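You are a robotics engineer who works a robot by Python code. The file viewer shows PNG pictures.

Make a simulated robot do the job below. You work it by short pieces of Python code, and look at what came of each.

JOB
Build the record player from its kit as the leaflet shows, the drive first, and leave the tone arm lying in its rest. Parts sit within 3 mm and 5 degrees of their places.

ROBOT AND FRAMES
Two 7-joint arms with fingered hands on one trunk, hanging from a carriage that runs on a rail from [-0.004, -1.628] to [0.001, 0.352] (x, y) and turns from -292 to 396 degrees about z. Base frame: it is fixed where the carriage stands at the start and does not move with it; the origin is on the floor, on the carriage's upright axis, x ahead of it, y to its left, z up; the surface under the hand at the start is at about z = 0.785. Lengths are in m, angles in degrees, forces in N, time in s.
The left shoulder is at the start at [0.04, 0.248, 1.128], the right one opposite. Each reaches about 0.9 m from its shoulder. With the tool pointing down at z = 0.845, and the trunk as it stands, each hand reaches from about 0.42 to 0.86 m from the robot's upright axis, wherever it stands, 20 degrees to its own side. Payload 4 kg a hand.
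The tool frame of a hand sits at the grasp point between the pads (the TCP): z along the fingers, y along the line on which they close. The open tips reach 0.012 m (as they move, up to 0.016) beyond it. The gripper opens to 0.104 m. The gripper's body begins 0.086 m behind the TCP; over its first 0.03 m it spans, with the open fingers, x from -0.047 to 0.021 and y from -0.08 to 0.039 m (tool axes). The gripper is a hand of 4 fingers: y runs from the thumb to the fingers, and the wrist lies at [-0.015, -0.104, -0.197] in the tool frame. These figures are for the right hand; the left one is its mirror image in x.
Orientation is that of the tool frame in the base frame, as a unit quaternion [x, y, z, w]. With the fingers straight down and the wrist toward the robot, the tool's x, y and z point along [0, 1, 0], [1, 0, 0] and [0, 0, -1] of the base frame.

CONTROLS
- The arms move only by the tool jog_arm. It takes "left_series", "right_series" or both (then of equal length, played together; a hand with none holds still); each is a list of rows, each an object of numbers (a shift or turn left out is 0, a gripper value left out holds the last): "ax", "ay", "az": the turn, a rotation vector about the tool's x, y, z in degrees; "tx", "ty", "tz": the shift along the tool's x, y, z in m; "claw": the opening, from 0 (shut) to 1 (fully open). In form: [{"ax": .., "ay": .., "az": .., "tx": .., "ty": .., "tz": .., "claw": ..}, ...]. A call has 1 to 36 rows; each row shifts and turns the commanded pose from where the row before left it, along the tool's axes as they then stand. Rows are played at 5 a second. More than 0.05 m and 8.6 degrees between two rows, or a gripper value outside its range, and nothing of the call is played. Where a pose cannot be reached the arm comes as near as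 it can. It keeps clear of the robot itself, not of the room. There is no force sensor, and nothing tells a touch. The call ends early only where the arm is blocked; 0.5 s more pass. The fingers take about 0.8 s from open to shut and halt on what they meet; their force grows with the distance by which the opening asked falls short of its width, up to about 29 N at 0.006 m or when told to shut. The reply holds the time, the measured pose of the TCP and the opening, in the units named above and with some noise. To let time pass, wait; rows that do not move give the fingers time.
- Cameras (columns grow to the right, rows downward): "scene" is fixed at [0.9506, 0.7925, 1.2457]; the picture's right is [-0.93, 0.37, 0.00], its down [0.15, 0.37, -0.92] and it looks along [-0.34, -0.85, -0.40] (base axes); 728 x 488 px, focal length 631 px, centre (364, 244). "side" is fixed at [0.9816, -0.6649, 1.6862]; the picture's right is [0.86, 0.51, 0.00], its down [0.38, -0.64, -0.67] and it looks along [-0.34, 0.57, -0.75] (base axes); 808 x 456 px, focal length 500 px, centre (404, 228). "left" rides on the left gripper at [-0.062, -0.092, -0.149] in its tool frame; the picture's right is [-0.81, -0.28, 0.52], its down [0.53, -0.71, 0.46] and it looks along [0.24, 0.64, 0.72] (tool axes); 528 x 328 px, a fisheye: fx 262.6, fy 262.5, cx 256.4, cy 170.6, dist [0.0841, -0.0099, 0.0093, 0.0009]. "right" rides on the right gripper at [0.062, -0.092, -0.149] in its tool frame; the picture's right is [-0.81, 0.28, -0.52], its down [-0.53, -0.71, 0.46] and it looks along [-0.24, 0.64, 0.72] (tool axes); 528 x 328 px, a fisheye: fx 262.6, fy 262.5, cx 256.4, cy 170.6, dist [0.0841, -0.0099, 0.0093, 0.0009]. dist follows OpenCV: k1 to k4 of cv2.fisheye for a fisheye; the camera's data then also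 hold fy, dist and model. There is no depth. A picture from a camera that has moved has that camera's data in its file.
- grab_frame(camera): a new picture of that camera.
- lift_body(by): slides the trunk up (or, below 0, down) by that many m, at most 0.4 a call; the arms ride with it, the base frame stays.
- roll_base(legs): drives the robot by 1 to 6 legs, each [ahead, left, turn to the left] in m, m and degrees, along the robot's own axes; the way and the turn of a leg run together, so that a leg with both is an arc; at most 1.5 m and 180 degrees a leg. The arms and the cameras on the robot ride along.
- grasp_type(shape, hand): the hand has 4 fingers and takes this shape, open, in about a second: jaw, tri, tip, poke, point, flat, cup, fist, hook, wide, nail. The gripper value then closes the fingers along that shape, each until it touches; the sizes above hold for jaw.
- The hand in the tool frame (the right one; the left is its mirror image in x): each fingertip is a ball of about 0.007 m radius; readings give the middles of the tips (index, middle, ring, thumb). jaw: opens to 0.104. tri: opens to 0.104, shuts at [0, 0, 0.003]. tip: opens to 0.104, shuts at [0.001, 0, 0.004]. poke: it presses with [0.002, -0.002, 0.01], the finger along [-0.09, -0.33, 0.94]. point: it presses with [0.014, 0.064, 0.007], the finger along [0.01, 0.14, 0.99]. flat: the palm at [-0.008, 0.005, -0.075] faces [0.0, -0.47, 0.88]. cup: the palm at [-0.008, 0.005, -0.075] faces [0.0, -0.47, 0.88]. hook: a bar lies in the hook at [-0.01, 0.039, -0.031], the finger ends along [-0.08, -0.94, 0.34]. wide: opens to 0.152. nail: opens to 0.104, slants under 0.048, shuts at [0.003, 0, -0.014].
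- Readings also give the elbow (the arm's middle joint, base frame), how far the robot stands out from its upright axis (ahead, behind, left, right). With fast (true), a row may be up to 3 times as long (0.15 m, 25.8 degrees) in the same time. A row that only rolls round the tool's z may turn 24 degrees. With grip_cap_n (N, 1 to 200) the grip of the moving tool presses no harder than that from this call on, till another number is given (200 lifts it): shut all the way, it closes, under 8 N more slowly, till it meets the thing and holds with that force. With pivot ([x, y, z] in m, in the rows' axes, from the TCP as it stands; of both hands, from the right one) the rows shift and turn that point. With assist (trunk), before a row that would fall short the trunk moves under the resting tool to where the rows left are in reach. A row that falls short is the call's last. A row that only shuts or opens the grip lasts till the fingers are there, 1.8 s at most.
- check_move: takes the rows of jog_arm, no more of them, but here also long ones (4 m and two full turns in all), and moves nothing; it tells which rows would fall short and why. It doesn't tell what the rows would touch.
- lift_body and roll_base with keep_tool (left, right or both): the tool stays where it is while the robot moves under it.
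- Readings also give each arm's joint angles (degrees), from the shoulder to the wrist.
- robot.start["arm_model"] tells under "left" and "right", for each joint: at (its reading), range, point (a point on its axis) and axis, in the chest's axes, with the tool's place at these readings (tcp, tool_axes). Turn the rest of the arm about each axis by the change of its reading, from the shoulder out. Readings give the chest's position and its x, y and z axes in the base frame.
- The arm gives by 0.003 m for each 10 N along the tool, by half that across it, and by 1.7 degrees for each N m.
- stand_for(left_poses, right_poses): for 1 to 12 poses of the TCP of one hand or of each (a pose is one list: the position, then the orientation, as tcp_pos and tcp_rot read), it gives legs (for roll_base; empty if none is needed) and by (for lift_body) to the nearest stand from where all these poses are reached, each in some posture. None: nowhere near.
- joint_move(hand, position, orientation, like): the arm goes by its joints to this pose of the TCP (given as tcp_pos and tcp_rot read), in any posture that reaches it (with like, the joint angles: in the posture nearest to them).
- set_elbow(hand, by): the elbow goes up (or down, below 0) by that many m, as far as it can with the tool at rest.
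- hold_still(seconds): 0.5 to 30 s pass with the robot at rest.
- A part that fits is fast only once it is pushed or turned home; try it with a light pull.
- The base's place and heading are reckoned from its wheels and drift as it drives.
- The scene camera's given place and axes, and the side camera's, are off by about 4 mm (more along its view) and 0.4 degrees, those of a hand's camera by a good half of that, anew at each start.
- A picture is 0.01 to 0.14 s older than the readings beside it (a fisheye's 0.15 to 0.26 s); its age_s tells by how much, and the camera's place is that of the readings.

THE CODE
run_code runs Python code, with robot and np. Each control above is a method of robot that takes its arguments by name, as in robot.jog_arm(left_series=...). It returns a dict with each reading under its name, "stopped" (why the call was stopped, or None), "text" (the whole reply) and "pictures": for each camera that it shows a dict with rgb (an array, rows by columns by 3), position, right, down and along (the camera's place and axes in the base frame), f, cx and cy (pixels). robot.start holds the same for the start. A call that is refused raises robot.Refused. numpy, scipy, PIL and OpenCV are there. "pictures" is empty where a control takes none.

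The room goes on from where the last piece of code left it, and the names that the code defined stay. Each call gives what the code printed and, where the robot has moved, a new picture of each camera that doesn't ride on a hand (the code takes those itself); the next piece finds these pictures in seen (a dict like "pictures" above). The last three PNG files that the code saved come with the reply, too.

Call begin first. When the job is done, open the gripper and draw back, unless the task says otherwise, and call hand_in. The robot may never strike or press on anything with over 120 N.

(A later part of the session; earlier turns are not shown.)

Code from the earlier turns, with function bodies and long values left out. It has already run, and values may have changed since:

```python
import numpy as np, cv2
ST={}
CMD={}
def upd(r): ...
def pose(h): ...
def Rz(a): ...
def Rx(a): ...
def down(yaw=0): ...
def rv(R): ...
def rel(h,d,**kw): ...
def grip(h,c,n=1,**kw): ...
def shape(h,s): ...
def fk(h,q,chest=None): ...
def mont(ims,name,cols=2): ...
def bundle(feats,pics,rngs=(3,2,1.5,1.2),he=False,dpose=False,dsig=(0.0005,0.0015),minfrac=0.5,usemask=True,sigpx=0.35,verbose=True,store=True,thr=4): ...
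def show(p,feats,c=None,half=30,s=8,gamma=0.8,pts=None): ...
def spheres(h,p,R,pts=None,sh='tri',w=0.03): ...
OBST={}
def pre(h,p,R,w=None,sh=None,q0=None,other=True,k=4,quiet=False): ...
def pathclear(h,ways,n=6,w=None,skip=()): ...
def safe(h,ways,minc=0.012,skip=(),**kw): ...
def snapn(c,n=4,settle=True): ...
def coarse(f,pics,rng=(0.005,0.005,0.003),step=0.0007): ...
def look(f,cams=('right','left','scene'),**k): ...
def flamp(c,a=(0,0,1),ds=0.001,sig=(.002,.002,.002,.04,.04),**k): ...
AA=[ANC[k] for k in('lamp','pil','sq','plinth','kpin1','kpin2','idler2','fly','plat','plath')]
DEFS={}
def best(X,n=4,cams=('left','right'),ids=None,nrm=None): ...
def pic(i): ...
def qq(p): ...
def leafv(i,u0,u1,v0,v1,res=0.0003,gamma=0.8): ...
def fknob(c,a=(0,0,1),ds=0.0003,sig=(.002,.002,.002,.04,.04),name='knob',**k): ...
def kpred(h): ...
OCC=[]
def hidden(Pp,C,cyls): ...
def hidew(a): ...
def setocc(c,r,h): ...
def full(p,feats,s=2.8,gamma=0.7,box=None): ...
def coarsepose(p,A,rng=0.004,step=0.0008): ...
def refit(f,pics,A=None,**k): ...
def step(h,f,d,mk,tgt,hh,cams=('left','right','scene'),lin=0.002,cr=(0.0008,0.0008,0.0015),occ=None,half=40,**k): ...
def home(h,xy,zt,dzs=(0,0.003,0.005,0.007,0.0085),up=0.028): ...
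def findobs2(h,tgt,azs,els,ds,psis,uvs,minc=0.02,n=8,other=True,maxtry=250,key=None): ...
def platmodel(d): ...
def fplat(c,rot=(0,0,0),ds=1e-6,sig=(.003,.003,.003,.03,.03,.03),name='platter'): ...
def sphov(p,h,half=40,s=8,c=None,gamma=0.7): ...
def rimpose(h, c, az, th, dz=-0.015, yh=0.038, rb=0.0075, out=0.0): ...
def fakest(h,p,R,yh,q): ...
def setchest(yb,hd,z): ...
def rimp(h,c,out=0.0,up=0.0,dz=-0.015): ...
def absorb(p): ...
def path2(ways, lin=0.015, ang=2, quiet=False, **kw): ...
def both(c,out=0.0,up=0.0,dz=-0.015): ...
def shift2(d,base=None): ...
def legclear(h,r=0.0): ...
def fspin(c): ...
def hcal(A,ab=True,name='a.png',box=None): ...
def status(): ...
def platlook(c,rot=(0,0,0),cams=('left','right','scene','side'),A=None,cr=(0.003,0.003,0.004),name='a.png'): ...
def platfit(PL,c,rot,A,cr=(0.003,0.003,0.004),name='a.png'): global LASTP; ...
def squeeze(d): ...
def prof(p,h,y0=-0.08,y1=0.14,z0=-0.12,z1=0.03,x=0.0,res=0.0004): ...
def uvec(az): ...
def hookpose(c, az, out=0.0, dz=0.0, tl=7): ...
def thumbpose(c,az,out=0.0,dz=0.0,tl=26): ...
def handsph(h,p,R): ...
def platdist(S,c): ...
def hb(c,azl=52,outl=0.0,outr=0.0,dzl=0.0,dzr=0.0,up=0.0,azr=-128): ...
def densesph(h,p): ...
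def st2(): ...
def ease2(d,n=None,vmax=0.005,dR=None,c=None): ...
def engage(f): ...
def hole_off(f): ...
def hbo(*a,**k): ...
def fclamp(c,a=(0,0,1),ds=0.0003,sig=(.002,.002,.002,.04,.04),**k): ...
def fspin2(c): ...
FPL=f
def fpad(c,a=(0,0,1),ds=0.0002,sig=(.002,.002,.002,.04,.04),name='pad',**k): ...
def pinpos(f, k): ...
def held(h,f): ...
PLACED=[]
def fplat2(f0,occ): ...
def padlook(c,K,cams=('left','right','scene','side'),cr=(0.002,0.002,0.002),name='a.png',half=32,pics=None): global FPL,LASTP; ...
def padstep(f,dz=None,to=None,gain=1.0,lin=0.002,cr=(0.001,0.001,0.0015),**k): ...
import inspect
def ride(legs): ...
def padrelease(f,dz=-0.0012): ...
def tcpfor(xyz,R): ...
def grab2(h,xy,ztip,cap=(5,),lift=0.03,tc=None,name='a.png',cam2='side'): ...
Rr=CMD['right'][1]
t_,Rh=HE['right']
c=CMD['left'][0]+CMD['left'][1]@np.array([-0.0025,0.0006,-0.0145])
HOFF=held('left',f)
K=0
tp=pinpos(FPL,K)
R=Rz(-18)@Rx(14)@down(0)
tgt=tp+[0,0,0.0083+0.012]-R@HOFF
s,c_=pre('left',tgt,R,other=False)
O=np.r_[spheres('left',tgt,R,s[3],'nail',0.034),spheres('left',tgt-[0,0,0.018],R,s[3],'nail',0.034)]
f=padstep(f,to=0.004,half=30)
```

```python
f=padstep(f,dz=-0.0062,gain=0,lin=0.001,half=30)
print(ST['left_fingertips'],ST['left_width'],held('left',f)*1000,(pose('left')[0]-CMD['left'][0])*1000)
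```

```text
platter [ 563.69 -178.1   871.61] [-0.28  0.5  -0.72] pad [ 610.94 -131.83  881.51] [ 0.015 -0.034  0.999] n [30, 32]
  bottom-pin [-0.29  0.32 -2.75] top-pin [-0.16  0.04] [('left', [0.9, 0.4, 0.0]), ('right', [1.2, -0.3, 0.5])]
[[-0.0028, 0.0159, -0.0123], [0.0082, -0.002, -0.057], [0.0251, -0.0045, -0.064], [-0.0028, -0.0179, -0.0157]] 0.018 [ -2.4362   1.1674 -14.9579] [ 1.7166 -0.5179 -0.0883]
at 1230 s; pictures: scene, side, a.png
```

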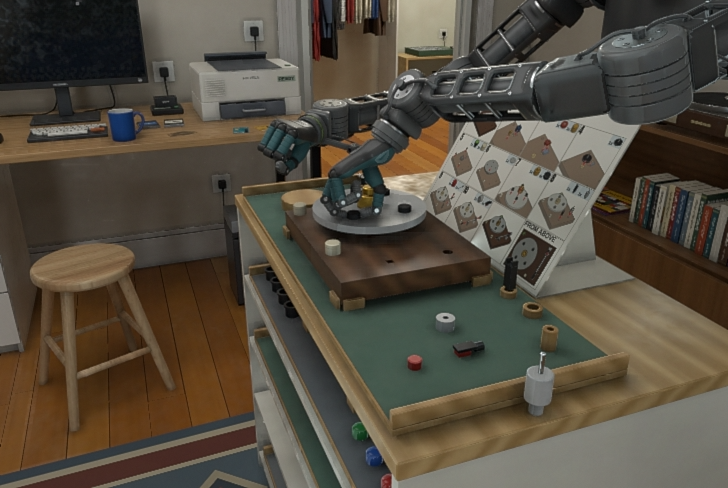

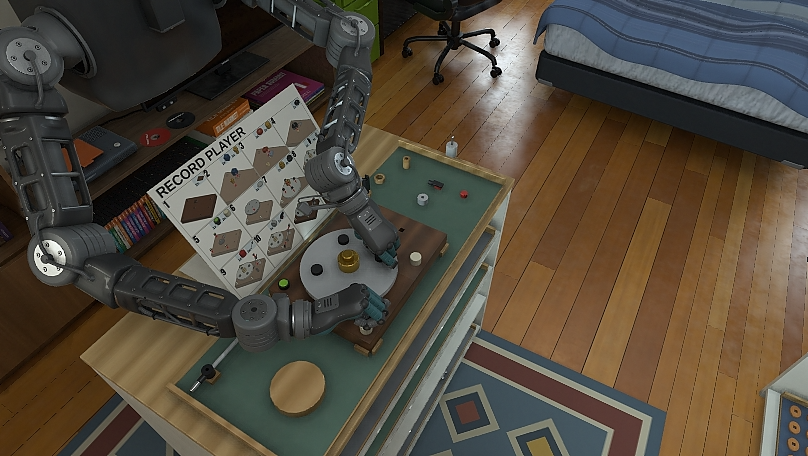

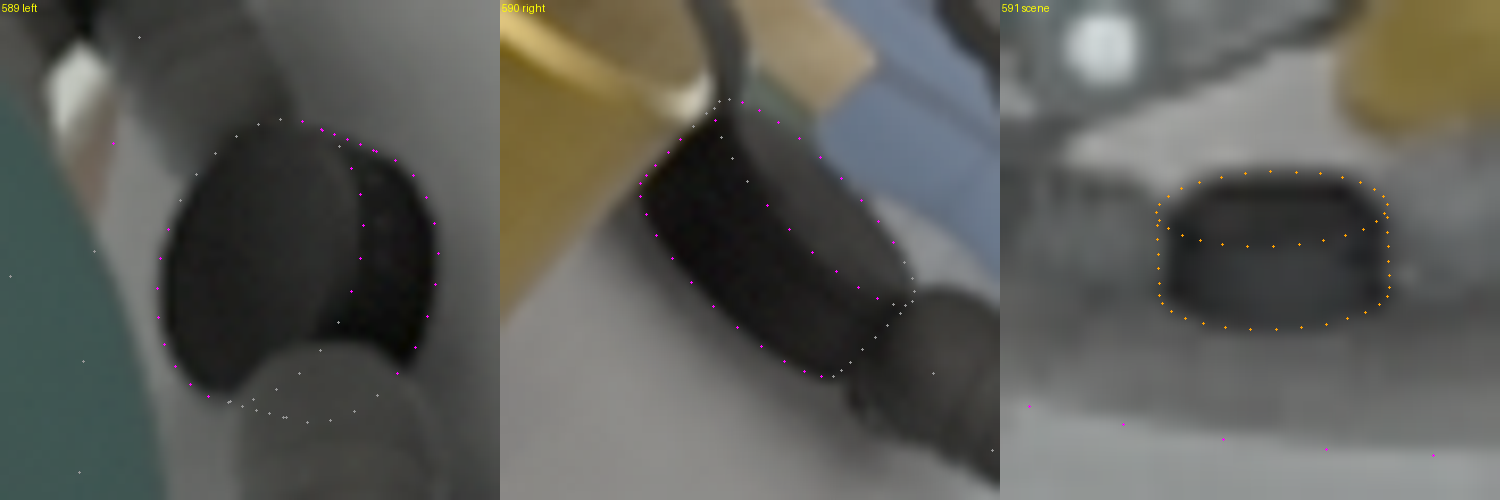

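```python
f=padrelease(f,dz=-0.0012)
PLACED.append(f.x[:2].copy()); OBST['padK0']=(f.x[0],f.x[1],0.012,0.87,0.882); print(PLACED)
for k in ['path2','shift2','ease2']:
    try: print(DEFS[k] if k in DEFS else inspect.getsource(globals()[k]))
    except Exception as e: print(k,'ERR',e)
```

```text
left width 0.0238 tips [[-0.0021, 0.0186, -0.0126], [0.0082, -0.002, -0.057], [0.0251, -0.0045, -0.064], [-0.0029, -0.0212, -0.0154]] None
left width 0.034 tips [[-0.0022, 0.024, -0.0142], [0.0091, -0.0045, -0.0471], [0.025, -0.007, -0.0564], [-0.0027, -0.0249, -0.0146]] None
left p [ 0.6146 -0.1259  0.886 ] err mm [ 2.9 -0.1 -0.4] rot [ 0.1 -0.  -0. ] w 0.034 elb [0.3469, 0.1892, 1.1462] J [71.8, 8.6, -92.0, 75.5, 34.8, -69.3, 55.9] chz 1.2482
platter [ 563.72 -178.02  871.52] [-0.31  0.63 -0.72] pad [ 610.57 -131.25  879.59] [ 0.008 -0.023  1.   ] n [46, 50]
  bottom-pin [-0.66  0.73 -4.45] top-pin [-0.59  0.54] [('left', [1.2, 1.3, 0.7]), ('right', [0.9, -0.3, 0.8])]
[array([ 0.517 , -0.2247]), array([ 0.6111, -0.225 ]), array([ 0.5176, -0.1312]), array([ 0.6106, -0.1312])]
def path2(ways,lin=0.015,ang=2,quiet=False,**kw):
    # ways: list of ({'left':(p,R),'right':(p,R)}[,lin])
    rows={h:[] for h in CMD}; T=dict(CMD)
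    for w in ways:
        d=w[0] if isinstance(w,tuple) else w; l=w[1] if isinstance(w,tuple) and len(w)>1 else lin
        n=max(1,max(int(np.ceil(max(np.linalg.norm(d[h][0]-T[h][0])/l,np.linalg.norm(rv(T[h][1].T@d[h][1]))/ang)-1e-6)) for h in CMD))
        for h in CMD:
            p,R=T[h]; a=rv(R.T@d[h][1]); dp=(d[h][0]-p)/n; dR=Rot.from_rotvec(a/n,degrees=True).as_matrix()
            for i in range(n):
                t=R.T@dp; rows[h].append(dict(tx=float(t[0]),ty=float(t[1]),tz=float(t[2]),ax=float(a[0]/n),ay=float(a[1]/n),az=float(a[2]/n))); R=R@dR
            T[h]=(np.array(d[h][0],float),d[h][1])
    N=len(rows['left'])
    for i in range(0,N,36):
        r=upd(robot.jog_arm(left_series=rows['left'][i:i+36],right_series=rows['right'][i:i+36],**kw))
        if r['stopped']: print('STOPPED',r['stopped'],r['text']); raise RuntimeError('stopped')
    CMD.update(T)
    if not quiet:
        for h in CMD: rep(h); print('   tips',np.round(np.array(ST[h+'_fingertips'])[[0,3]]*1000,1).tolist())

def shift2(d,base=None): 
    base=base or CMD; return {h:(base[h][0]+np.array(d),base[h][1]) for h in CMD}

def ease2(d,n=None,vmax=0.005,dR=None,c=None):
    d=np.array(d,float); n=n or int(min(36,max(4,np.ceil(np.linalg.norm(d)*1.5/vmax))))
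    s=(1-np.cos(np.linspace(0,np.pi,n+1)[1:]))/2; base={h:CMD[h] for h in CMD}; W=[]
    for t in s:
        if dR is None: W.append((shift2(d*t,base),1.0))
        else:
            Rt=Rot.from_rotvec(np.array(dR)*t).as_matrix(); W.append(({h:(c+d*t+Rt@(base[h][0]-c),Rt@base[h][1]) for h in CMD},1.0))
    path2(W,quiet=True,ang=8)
at 1235 s; pictures: scene, side, a.png
```

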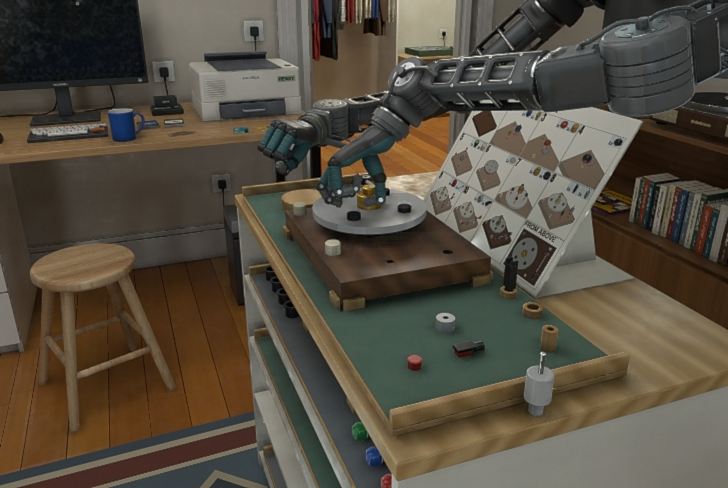

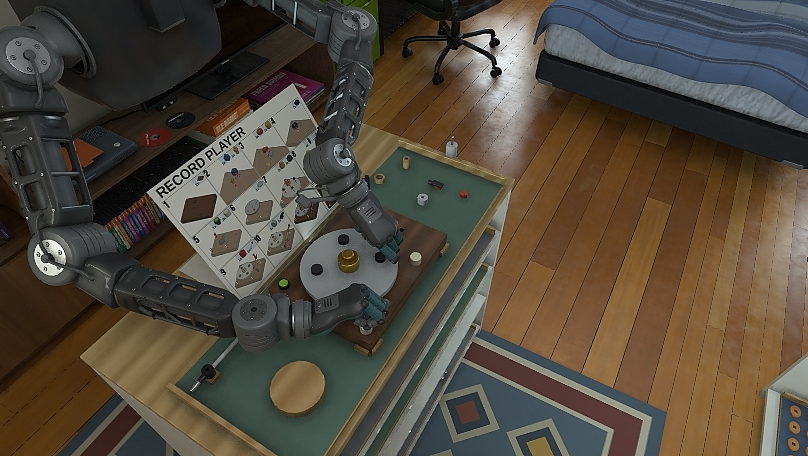

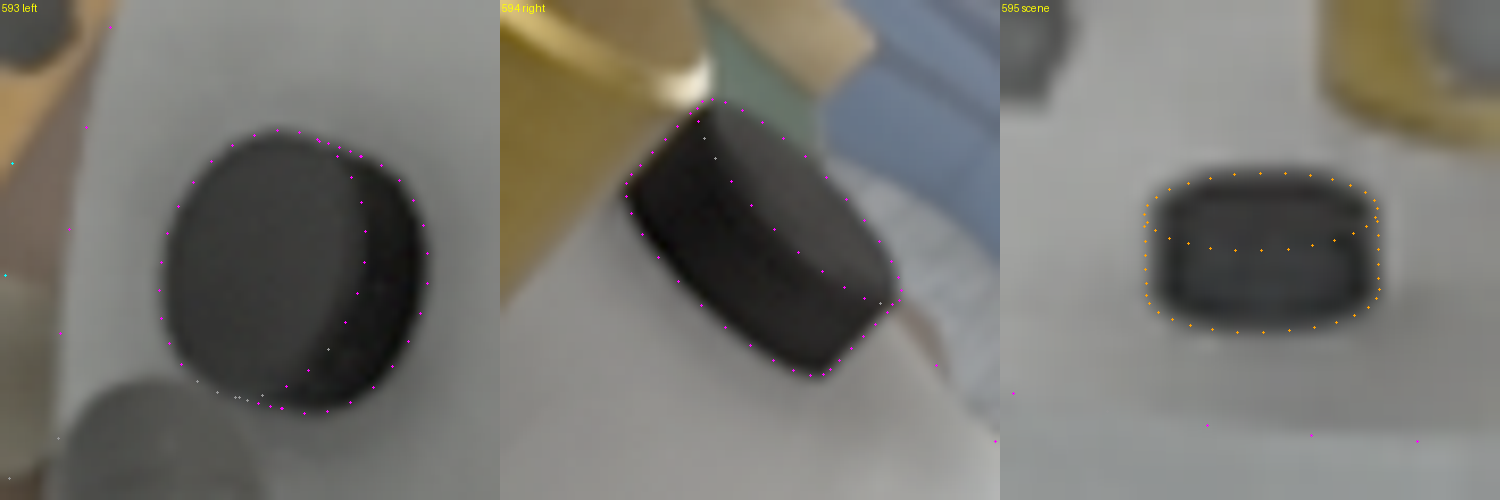

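```python
p=CMD['left'][0]
safe('left',[([p[0],p[1],0.94],None),([0.62,-0.06,0.96],down(-50))],minc=0.005,skip=('padK0',),lin=0.02,ang=5)
print(rv(CMD['right'][1].T@down(50)))
W=[([0.70,-0.34,0.97],None),([0.58,-0.33,0.97],down(50))]
pathclear('right',W,n=10)
```

```text
path left ikerr 0.0000 [ 73.  28. -80.  82.  73. -53.   4.] platter 27, clampA 28, padK1 36, plinth 61
left p [ 0.6217 -0.0602  0.9597] err mm [ 1.7 -0.2 -0.3] rot [-0.1 -0.   0.2] w 0.0339 elb [0.3308, 0.2902, 1.1714] J [74.1, 27.7, -81.2, 81.7, 73.6, -52.2, 4.0] chz 1.2487
[46.3189 18.9037 -2.7252]
path right ikerr 0.0000 [ 62.  59. -66.  96.  87. -56. -19.] knobB 61, platter 64, leaf 71, plinth 75
at 1237 s; pictures: scene, side
```

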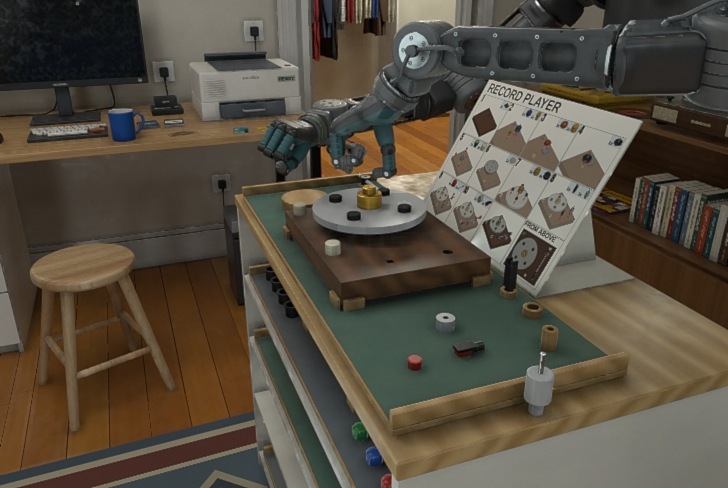

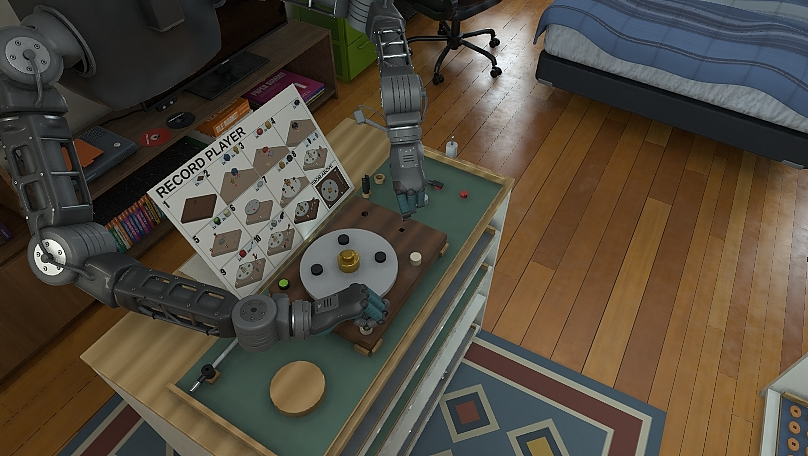

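```python
safe('right',W,lin=0.025,ang=5)
for h in CMD:
    shape(h,'tip'); grip(h,0.1,n=4); grip(h,0,n=3,grip_cap_n=8)
PP={2:PLACED[0],3:PLACED[1],1:PLACED[2],0:PLACED[3]}
for (kl,yl,kr,yr) in ((0,-50,2,50),(0,-45,2,30),(1,-60,3,50),(1,-80,3,45),(1,-30,3,45),(1,-45,3,60)):
    pl_=np.r_[PP[kl],0.8805+0.011]; pr_=np.r_[PP[kr],0.8805+0.011]
    s,c_=pre('right',pr_,down(yr),other=False,quiet=True); O=spheres('right',pr_,down(yr),s[3],'tip',0.0)
    print(kl,yl,kr,yr); pre('left',pl_,down(yl),other=O,k=6); pre('right',pr_,down(yr),other=False,k=6)
```

```text
path right ikerr 0.0000 [ 60.  58. -63.  96.  86. -57. -19.] knobB 66, platter 69, leaf 74, plinth 79
right p [ 0.5805 -0.3284  0.972 ] err mm [0.5 1.6 2. ] rot [0.1 0.2 0. ] w 0.096 elb [0.2222, -0.5931, 1.1796] J [66.1, 59.3, -71.0, 95.5, 89.7, -54.0, -19.5] chz 1.2484
left tip 0.0922 [[0.0004, 0.0573, 0.0033], [0.0091, -0.0045, -0.0471], [0.025, -0.007, -0.0564], [-0.001, -0.0584, 0.0019]] None
left width 0.0104 tips [[-0.0011, 0.0121, 0.0041], [0.0085, -0.0032, -0.047], [0.0237, -0.0067, -0.0554], [0.0003, -0.0133, 0.0028]] None
left width 0.0 tips [[-0.0023, 0.0039, 0.0043], [0.0084, -0.0026, -0.0521], [0.025, -0.0068, -0.0592], [-0.0003, -0.0056, 0.0038]] None
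right tip 0.098 [[0.0004, 0.0548, 0.0028], [-0.0086, -0.0037, -0.0482], [-0.0256, -0.0078, -0.0575], [0.0024, -0.0568, 0.0014]] None
right width 0.0086 tips [[0.0008, 0.0117, 0.005], [-0.009, -0.0042, -0.0471], [-0.0249, -0.0077, -0.0558], [0.001, -0.0128, 0.0032]] None
right width 0.0001 tips [[0.0021, 0.0017, 0.005], [-0.0081, -0.0038, -0.0521], [-0.0248, -0.0069, -0.0602], [-0.0006, -0.0079, 0.0047]] None
0 -50 2 50
pre left [ 69.  17. -85.  74.  66. -47.   9.] err 0.0000 0.0 | padK0 -2, platter 8, clampA 36, plinth 41, other 61, padK3 61
pre right [ 57.  54. -75. 107.  66. -47.   4.] err 0.0000 0.0 | padK2 -2, platter 8, clampA 11, motor 39, plinth 41, padK3 50
0 -45 2 30
pre left [ 69.  17. -85.  75.  60. -48.  18.] err 0.0000 0.0 | padK0 -2, platter 8, clampA 36, plinth 41, padK3 63, padK1 63
pre right [ 50.  52. -69. 113.  45. -56.  33.] err 0.0000 0.0 | padK2 -2, platter 8, clampA 12, motor 40, plinth 41, padK3 52
1 -60 3 50
pre left [ 67.  26. -86.  94.  62. -48.  11.] err 0.0000 0.0 | padK1 -2, platter 8, clampA 12, motor 39, plinth 41, padK0 51
pre right [ 63.  42. -76.  85.  77. -47. -11.] err 0.0000 0.0 | padK3 -2, platter 8, clampA 37, plinth 41, knobB 59, padK0 61
1 -80 3 45
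pre left [ 66.  24. -83.  86.  83. -51. -24.] err 0.0000 0.0 | padK1 -2, clampA 6, platter 8, motor 38, plinth 41, other 52
pre right [ 63.  43. -76.  87.  72. -47.  -2.] err 0.0000 0.0 | padK3 -2, platter 8, clampA 36, plinth 41, knobB 59, padK0 63
1 -30 3 45
pre left [ 61.  23. -82.  99.  36. -65.  51.] err 0.0000 0.0 | padK1 -2, platter 8, clampA 12, motor 41, plinth 41, padK0 51
pre right [ 63.  43. -76.  87.  72. -47.  -2.] err 0.0000 0.0 | padK3 -2, platter 8, clampA 36, plinth 41, knobB 59, padK0 63
1 -45 3 60
pre left [ 64.  25. -84.  97.  47. -55.  33.] err 0.0000 0.0 | padK1 -2, platter 8, clampA 11, motor 40, plinth 41, padK0 49
pre right [ 63.  41. -75.  81.  87. -50. -28.] err 0.0000 0.0 | padK3 -2, platter 8, clampA 33, plinth 41, knobB 58, padK0 59
at 1251 s; pictures: scene, side
```

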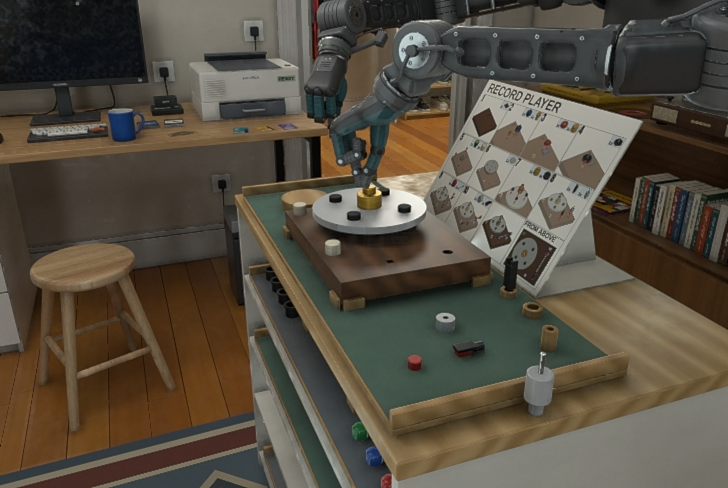

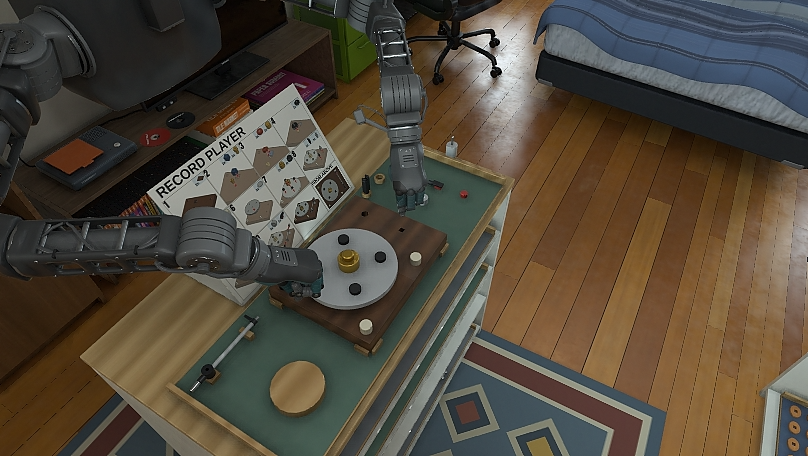

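```python
def tipmid(h): t=np.array(ST[h+'_fingertips']); return (t[0]+t[3])/2
def over(h,xy,z,R): m=R@tipmid(h); return np.r_[xy[0]-m[0],xy[1]-m[1],z]
Rl,Rr=down(-50),down(45)
safe('left',[(over('left',PP[0],0.94,Rl),Rl),(over('left',PP[0],0.898,Rl),Rl,0.008)],minc=0.003,lin=0.02,ang=5)
safe('right',[(over('right',PP[2],0.95,Rr),Rr),(over('right',PP[2],0.898,Rr),Rr,0.008)],minc=0.003,lin=0.02,ang=5)
def presslook(kl,kr,name='a.png'):
    OCC[:]=[(FPL.x[0],FPL.x[1],0.103,0.858,0.874)]
    P=[snapn(c,2,settle=(i==0)) for i,c in enumerate(('left','right','scene','side'))]
    FS={k:fpad(np.r_[PP[k],0.8806]) for k in PP}
    mont([show(P[0],[FS[kl]],c=FS[kl].x[:3],half=40,s=4.5),show(P[1],[FS[kr]],c=FS[kr].x[:3],half=40,s=4.5),show(P[2],[],c=FPL.x[:3]+[0,0,0.01],half=60,s=3),show(P[3],[],c=FPL.x[:3],half=60,s=3)],name,4); return P
P=presslook(0,2)
```

```text
path left ikerr 0.0000 [ 70.  17. -85.  74.  66. -47.   9.] padK0 5, platter 15, clampA 36, plinth 48
left p [ 0.6118 -0.1305  0.8983] err mm [1.2 0.3 0.3] rot [-0.   0.1  0.2] w 0.0 elb [0.34, 0.23, 1.1431] J [70.0, 17.1, -84.7, 73.9, 66.2, -47.4, 9.6] chz 1.2486
path right ikerr 0.0000 [ 59.  54. -78. 109.  61. -47.  13.] padK2 5, clampA 11, platter 15, motor 44
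right p [ 0.5207 -0.2216  0.9006] err mm [1.  1.3 2.6] rot [-0.1  0.1  0.2] w 0.0001 elb [0.2327, -0.5717, 1.1459] J [60.2, 53.8, -78.1, 108.8, 62.2, -47.6, 12.5] chz 1.2468
at 1260 s; pictures: scene, side, a.png
```

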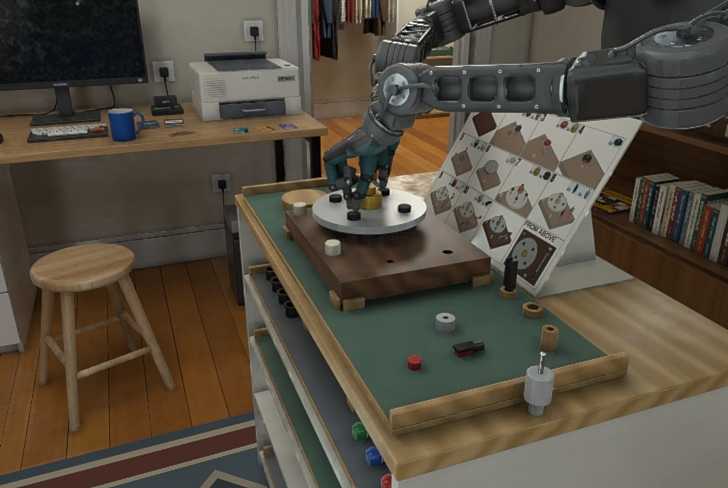

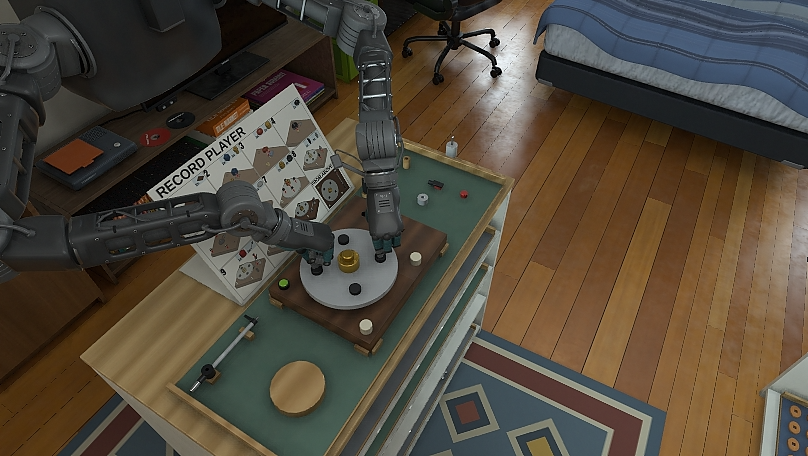

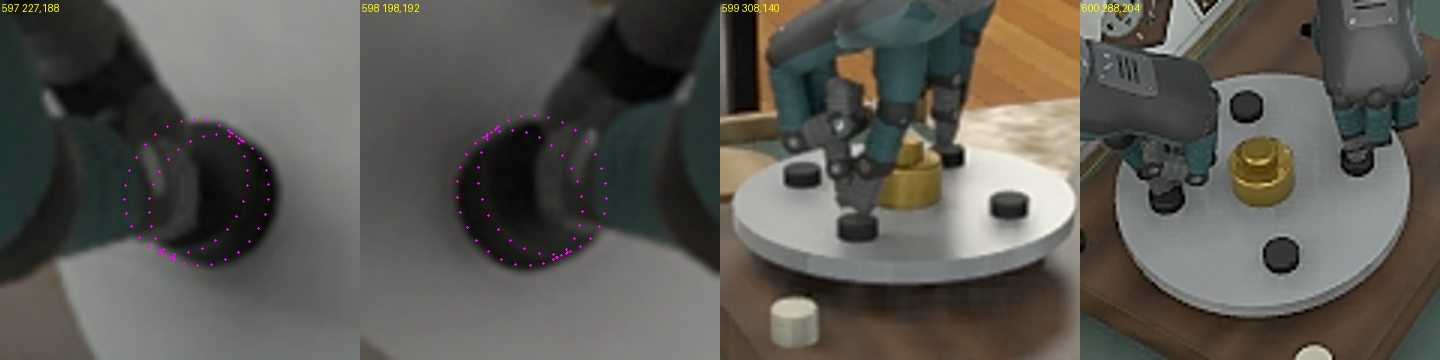

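```python
def press2(zl,zr,dzs):
    B={'left':np.r_[CMD['left'][0][:2],zl],'right':np.r_[CMD['right'][0][:2],zr]}
    for dz in dzs:
        path2([({h:(B[h]-[0,0,dz],CMD[h][1]) for h in CMD},0.002)],quiet=True); upd(robot.hold_still(seconds=0.5))
        print('dz %.1f'%(dz*1000),end=' ')
        for h in CMD:
            p,R=pose(h); f_=fk(h,ST[h+'_joint angles'])[0]
            print('|',h,'err',np.round((p-CMD[h][0])*1000,1),'fk',np.round((f_-CMD[h][0])*1000,1),'tips',np.round(np.array(ST[h+'_fingertips'])[[0,3]]*1000,1).tolist(),end=' ')
        print()
press2(0.8915,0.8908,(-0.002,0,0.002,0.004,0.006,0.008))
P=presslook(0,2)
```

```text
dz -2.0 | left err [0.8 0.8 1. ] fk [ 0.2 -2.1  0.3] tips [[-2.5, 5.7, 4.1], [1.9, -5.0, 2.5]] | right err [0.8 0.9 2.1] fk [0.5 0.7 2.3] tips [[3.0, 4.4, 4.7], [-0.2, -4.6, 3.7]] 
dz 0.0 | left err [ 2.  -0.6  2.6] fk [ 2.1 -1.6  2.8] tips [[-2.5, 5.7, 4.1], [1.9, -5.0, 2.5]] | right err [1.4 0.7 4.1] fk [1.4 0.  4.2] tips [[3.0, 4.4, 4.7], [-1.7, -5.0, 2.3]] 
dz 2.0 | left err [ 2.2 -0.8  4.5] fk [ 1.9 -1.4  4.4] tips [[-2.5, 5.7, 4.1], [1.9, -5.0, 2.5]] | right err [1.5 0.6 5.6] fk [1.5 0.4 6.8] tips [[3.0, 4.4, 4.7], [-0.3, -5.6, 3.8]] 
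dz 4.0 | left err [ 2.9 -2.1  6.9] fk [ 2.5 -3.2  6.9] tips [[-2.5, 5.7, 4.1], [-0.3, -5.1, 2.9]] | right err [2.1 1.2 8. ] fk [2.8 0.4 8.8] tips [[1.8, 2.9, 3.4], [-0.2, -6.8, 3.9]] 
dz 6.0 | left err [ 4.5 -1.7  8.5] fk [ 3.2 -1.5  8.3] tips [[-2.0, 4.7, 3.9], [0.6, -4.8, 2.9]] | right err [ 2.8  0.8 10.5] fk [2.7 1.6 9.8] tips [[1.8, 3.1, 4.5], [0.5, -7.7, 2.9]] 
dz 8.0 | left err [ 2.6 -2.3 11.9] fk [ 3.4 -2.7 10.7] tips [[-1.8, 4.6, 3.7], [1.0, -5.4, 4.1]] | right err [ 3.   1.  12.2] fk [ 2.3  2.4 11.3] tips [[1.8, 3.1, 4.5], [-0.4, -6.9, 3.4]]
at 1270 s; pictures: scene, side, a.png
```

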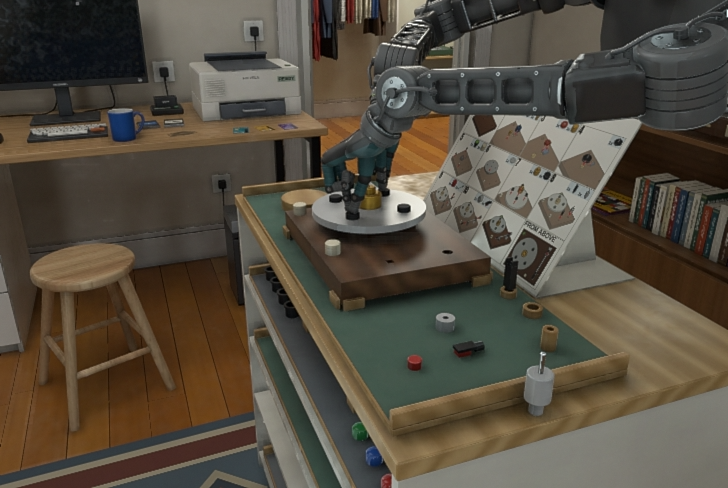

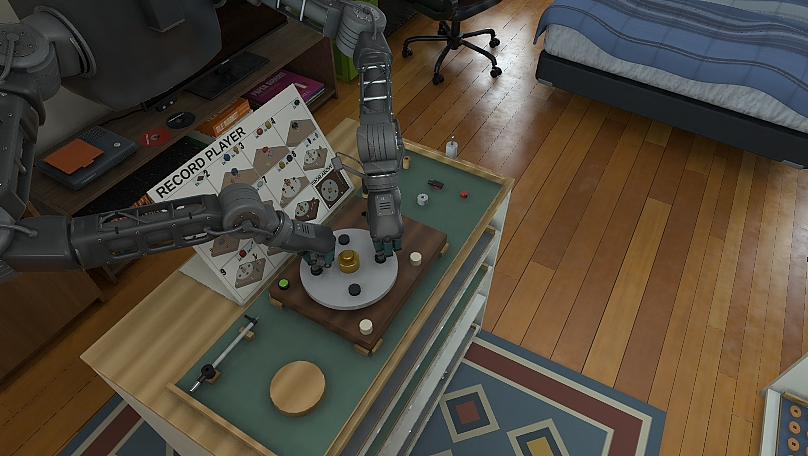

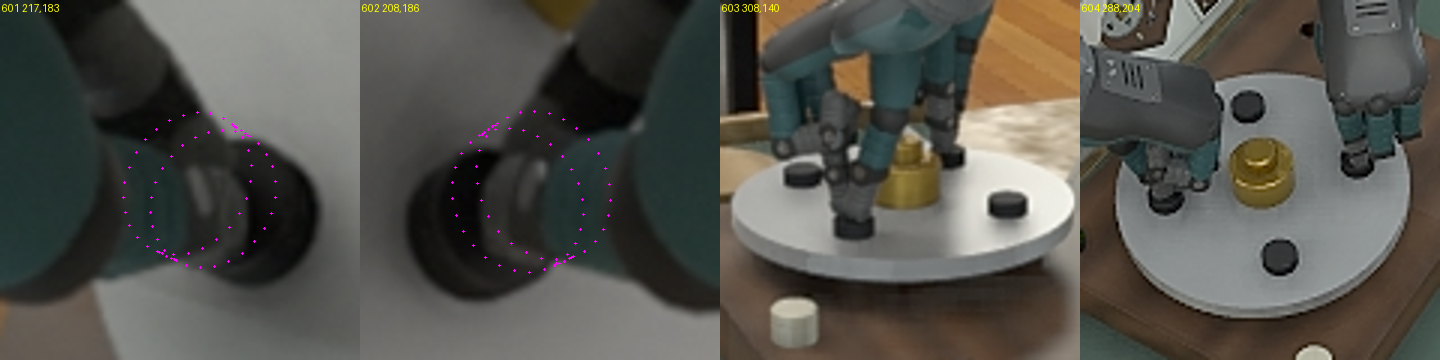

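```python
path2([({h:(np.r_[CMD[h][0][:2],0.896],CMD[h][1]) for h in CMD},0.003),({h:(np.r_[CMD[h][0][:2],0.945],CMD[h][1]) for h in CMD},0.012)],quiet=True)
def padsfit(cams=('left','right','scene','side'),name='b.png'):
    global FPL,LASTP
    P=[snapn(c,3,settle=(i==0)) for i,c in enumerate(cams)]; LASTP=P
    OCC[:]=[(FPL.x[0],FPL.x[1],0.023,0.8725,0.897),(FPL.x[0],FPL.x[1],0.013,0.89,0.909),(FPL.x[0],FPL.x[1],0.103,0.858,0.871)]
    FS=[fpad(np.r_[PP[k],0.8806],name='pad%d'%k) for k in range(4)]
    for p in P: coarsepose(p,AA)
    bundle(AA,P,rngs=(3,2,1.5),dpose=True,minfrac=0.1,thr=2.5,verbose=False)
    for g in FS: coarse(g,P,(0.003,0.003,0.001),0.0005)
    obs=bundle(FS+AA,P,rngs=(2,1.5,1.2),dpose=True,minfrac=0.05,thr=2.5,verbose=False)
    X=np.array([g.x[:3] for g in FS]); c=X.mean(0); ang=[np.degrees(np.arctan2(*(x-c)[[1,0]]))%90-45 for x in X]
    print(np.round(X*1000,1),'centre',np.round(c*1000,1),'yaw',np.round(ang,2),np.mean(ang).round(2),'r',np.round(np.linalg.norm((X-c)[:,:2],axis=1)*1000,1))
    for k in range(4): PP[k]=X[k,:2]
    if name: mont([show(p,FS,c=c,half=90 if p['cam'] in('left','right') else 60,s=2 if p['cam'] in('left','right') else 3) for p in P],name,4)
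    return X
X=padsfit()
```

```text
[[ 610.3 -131.3  880.6]
 [ 517.4 -131.4  880.6]
 [ 517.5 -224.2  882.3]
 [ 611.3 -224.3  880.7]] centre [ 564.1 -177.8  881.1] yaw [ 0.19  0.2  -0.13  0.41] 0.17 r [65.6 65.9 65.8 66.2]
at 1275 s; pictures: scene, side, b.png
```

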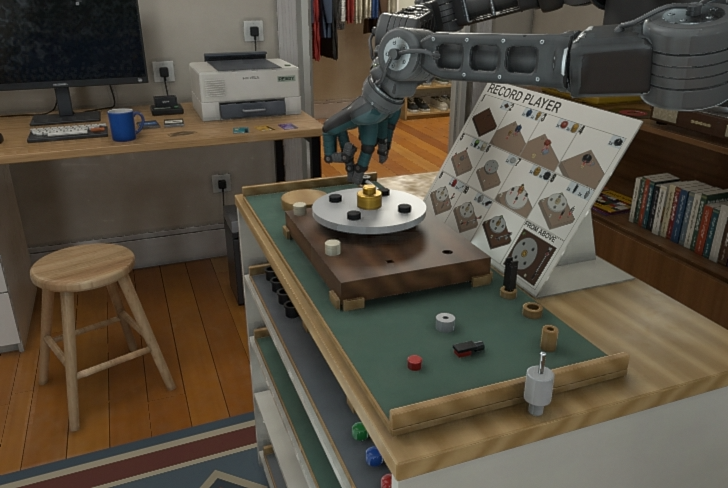

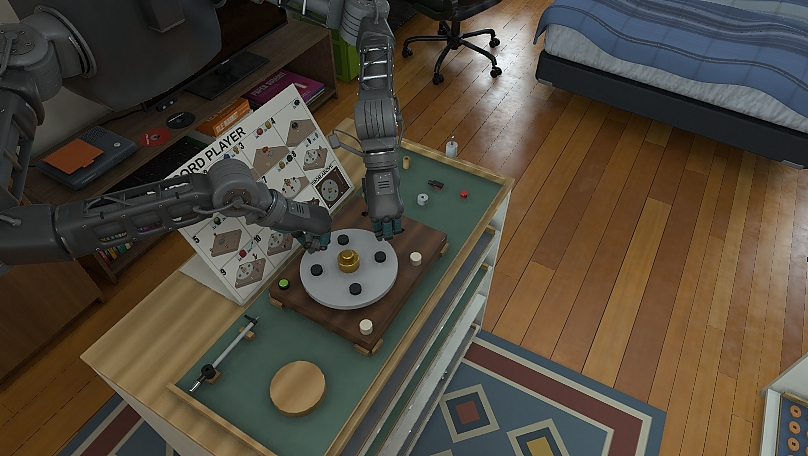

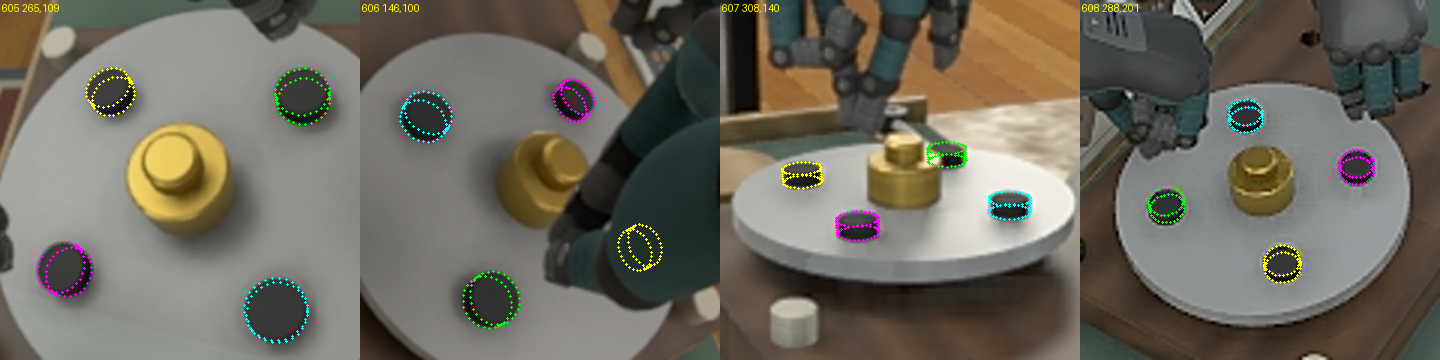

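```python
Rl,Rr=down(-45),down(48)
safe('left',[([0.61,-0.08,0.945],Rl),([0.53,-0.08,0.945],Rl)],minc=0.01,lin=0.02,ang=5)
safe('right',[([0.53,-0.25,0.945],Rr),(over('right',PP[3],0.945,Rr),Rr),(over('right',PP[3],0.8975,Rr),Rr,0.008)],minc=0.002,lin=0.02,ang=5)
safe('left',[(over('left',PP[1],0.945,Rl),Rl),(over('left',PP[1],0.899,Rl),Rl,0.008)],minc=0.002,lin=0.02,ang=5)
P=presslook(1,3)
```

```text
path left ikerr 0.0000 [ 71.  34. -84. 103.  57. -55.  30.] padK0 52, clampA 52, platter 62, padK1 62
left p [ 0.5321 -0.0801  0.9446] err mm [ 2.1 -0.1 -0.4] rot [-0.1 -0.1  0.3] w 0.0 elb [0.3074, 0.3182, 1.1559] J [71.2, 33.4, -84.3, 102.8, 56.3, -55.4, 29.5] chz 1.2474
path right ikerr 0.0000 [ 64.  42. -77.  86.  76. -47.  -7.] padK3 4, platter 14, clampA 37, plinth 47
right p [ 0.6125 -0.222   0.898 ] err mm [0.3 2.1 0.5] rot [-0.1  0.   0.3] w 0.0001 elb [0.2783, -0.5283, 1.1383] J [64.2, 42.4, -76.7, 86.2, 76.2, -47.7, -7.7] chz 1.2465
path left ikerr 0.0000 [ 68.  25. -87.  97.  49. -54.  35.] padK1 6, clampA 13, platter 16, motor 46
left p [ 0.5198 -0.1321  0.8987] err mm [ 1.7 -0.2 -0.3] rot [0.  0.  0.3] w 0.0 elb [0.3242, 0.2759, 1.1382] J [68.4, 25.1, -88.1, 97.5, 49.0, -53.4, 35.5] chz 1.2468
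at 1287 s; pictures: scene, side, a.png
```

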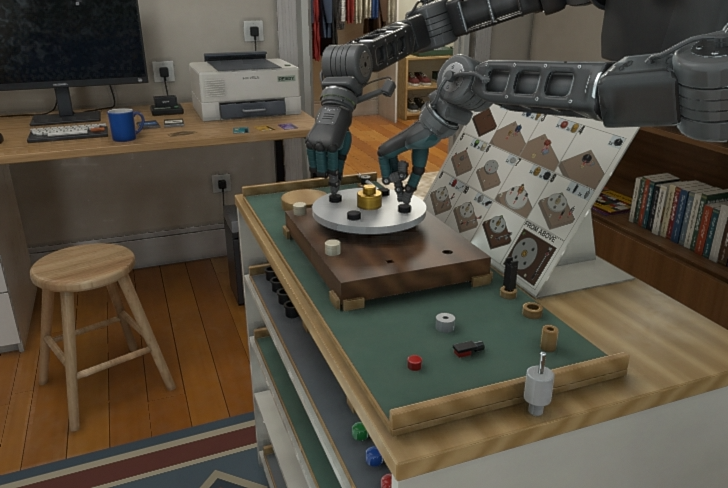

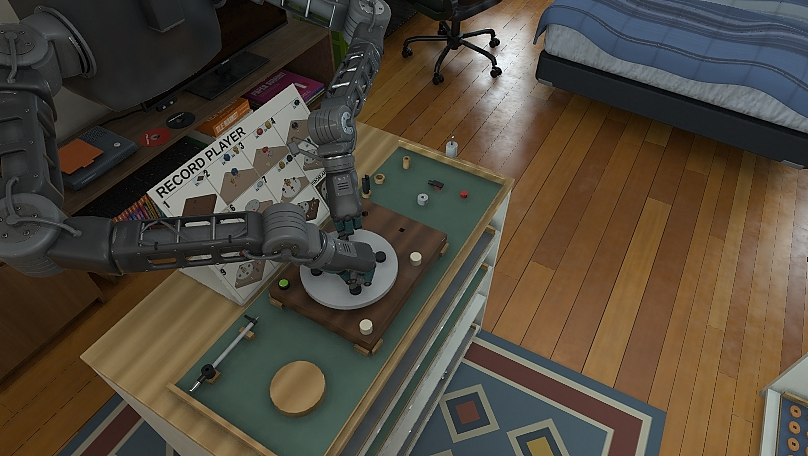

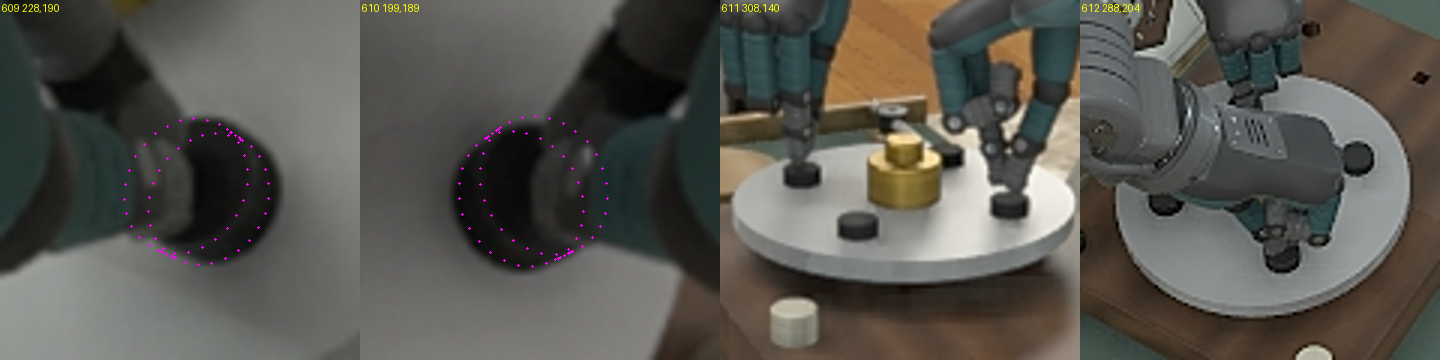

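```python
rel('left',[-0.001,-0.0005,0],quiet=True); rel('right',[-0.0005,-0.0005,0],quiet=True)
press2(0.8930,0.8925,(-0.002,0,0.002,0.004,0.006,0.008,0.009))
P=presslook(1,3)
path2([({h:(np.r_[CMD[h][0][:2],0.896],CMD[h][1]) for h in CMD},0.003),({h:(np.r_[CMD[h][0][:2],0.945],CMD[h][1]) for h in CMD},0.012)],quiet=True)
X=padsfit()
```

```text
dz -2.0 | left err [ 1.   0.  -0.6] fk [-0.5 -0.3  0.1] tips [[-2.0, 4.3, 4.1], [1.7, -6.1, 3.7]] | right err [0.7 1.2 0.9] fk [-1.1  1.3  1. ] tips [[2.4, 3.7, 4.4], [-1.2, -5.3, 2.8]] 
dz 0.0 | left err [ 0.5 -1.   0.6] fk [-0.5  0.2  0.3] tips [[-2.0, 4.3, 4.1], [1.9, -5.0, 3.9]] | right err [2.2 1.1 2.4] fk [-0.9  1.9  2.1] tips [[2.4, 3.7, 4.4], [-1.2, -5.3, 2.8]] 
dz 2.0 | left err [ 1.5 -1.2  2.8] fk [-0.6 -0.3  2.5] tips [[-2.0, 4.3, 4.1], [1.0, -7.0, 3.1]] | right err [2.7 1.3 4.2] fk [-0.7  2.7  4.3] tips [[2.4, 3.7, 4.4], [-1.2, -5.3, 2.8]] 
dz 4.0 | left err [ 1.  -1.8  5. ] fk [ 0.7 -1.   3.5] tips [[-2.0, 4.3, 4.1], [0.7, -6.2, 3.4]] | right err [2.4 1.8 6.4] fk [2.4 2.6 5.7] tips [[2.4, 3.7, 4.4], [-1.2, -5.3, 2.8]] 
dz 6.0 | left err [ 1.9 -2.9  6.7] fk [ 3.3 -2.9  6.2] tips [[-1.7, 2.7, 4.0], [0.6, -6.8, 4.3]] | right err [2.8 1.  8.7] fk [3.3 1.3 7.7] tips [[2.4, 3.7, 4.4], [-0.3, -6.1, 3.2]] 
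dz 8.0 | left err [ 3.6 -3.8  8.5] fk [ 3.3 -3.4  8.2] tips [[-1.7, 2.7, 4.0], [0.5, -8.1, 3.9]] | right err [ 3.3  2.  10.3] fk [ 4.9  1.4 10.4] tips [[2.4, 3.7, 4.4], [-0.3, -6.1, 3.2]] 
dz 9.0 | left err [ 3.3 -3.9  9.6] fk [ 3.5 -3.5  9.2] tips [[-1.7, 2.7, 4.0], [0.5, -8.1, 3.9]] | right err [ 3.6  1.8 11.2] fk [ 4.5  2.1 10.4] tips [[2.4, 3.7, 4.4], [-0.3, -6.1, 3.2]] 
[[ 609.9 -130.9  879.7]
 [ 516.3 -132.   880. ]
 [ 517.3 -225.6  881.4]
 [ 611.1 -224.5  881. ]] centre [ 563.6 -178.2  880.5] yaw [0.7  0.68 0.63 0.73] 0.68 r [66.2 66.2 66.3 66.2]
at 1302 s; pictures: scene, side, a.png, b.png
```

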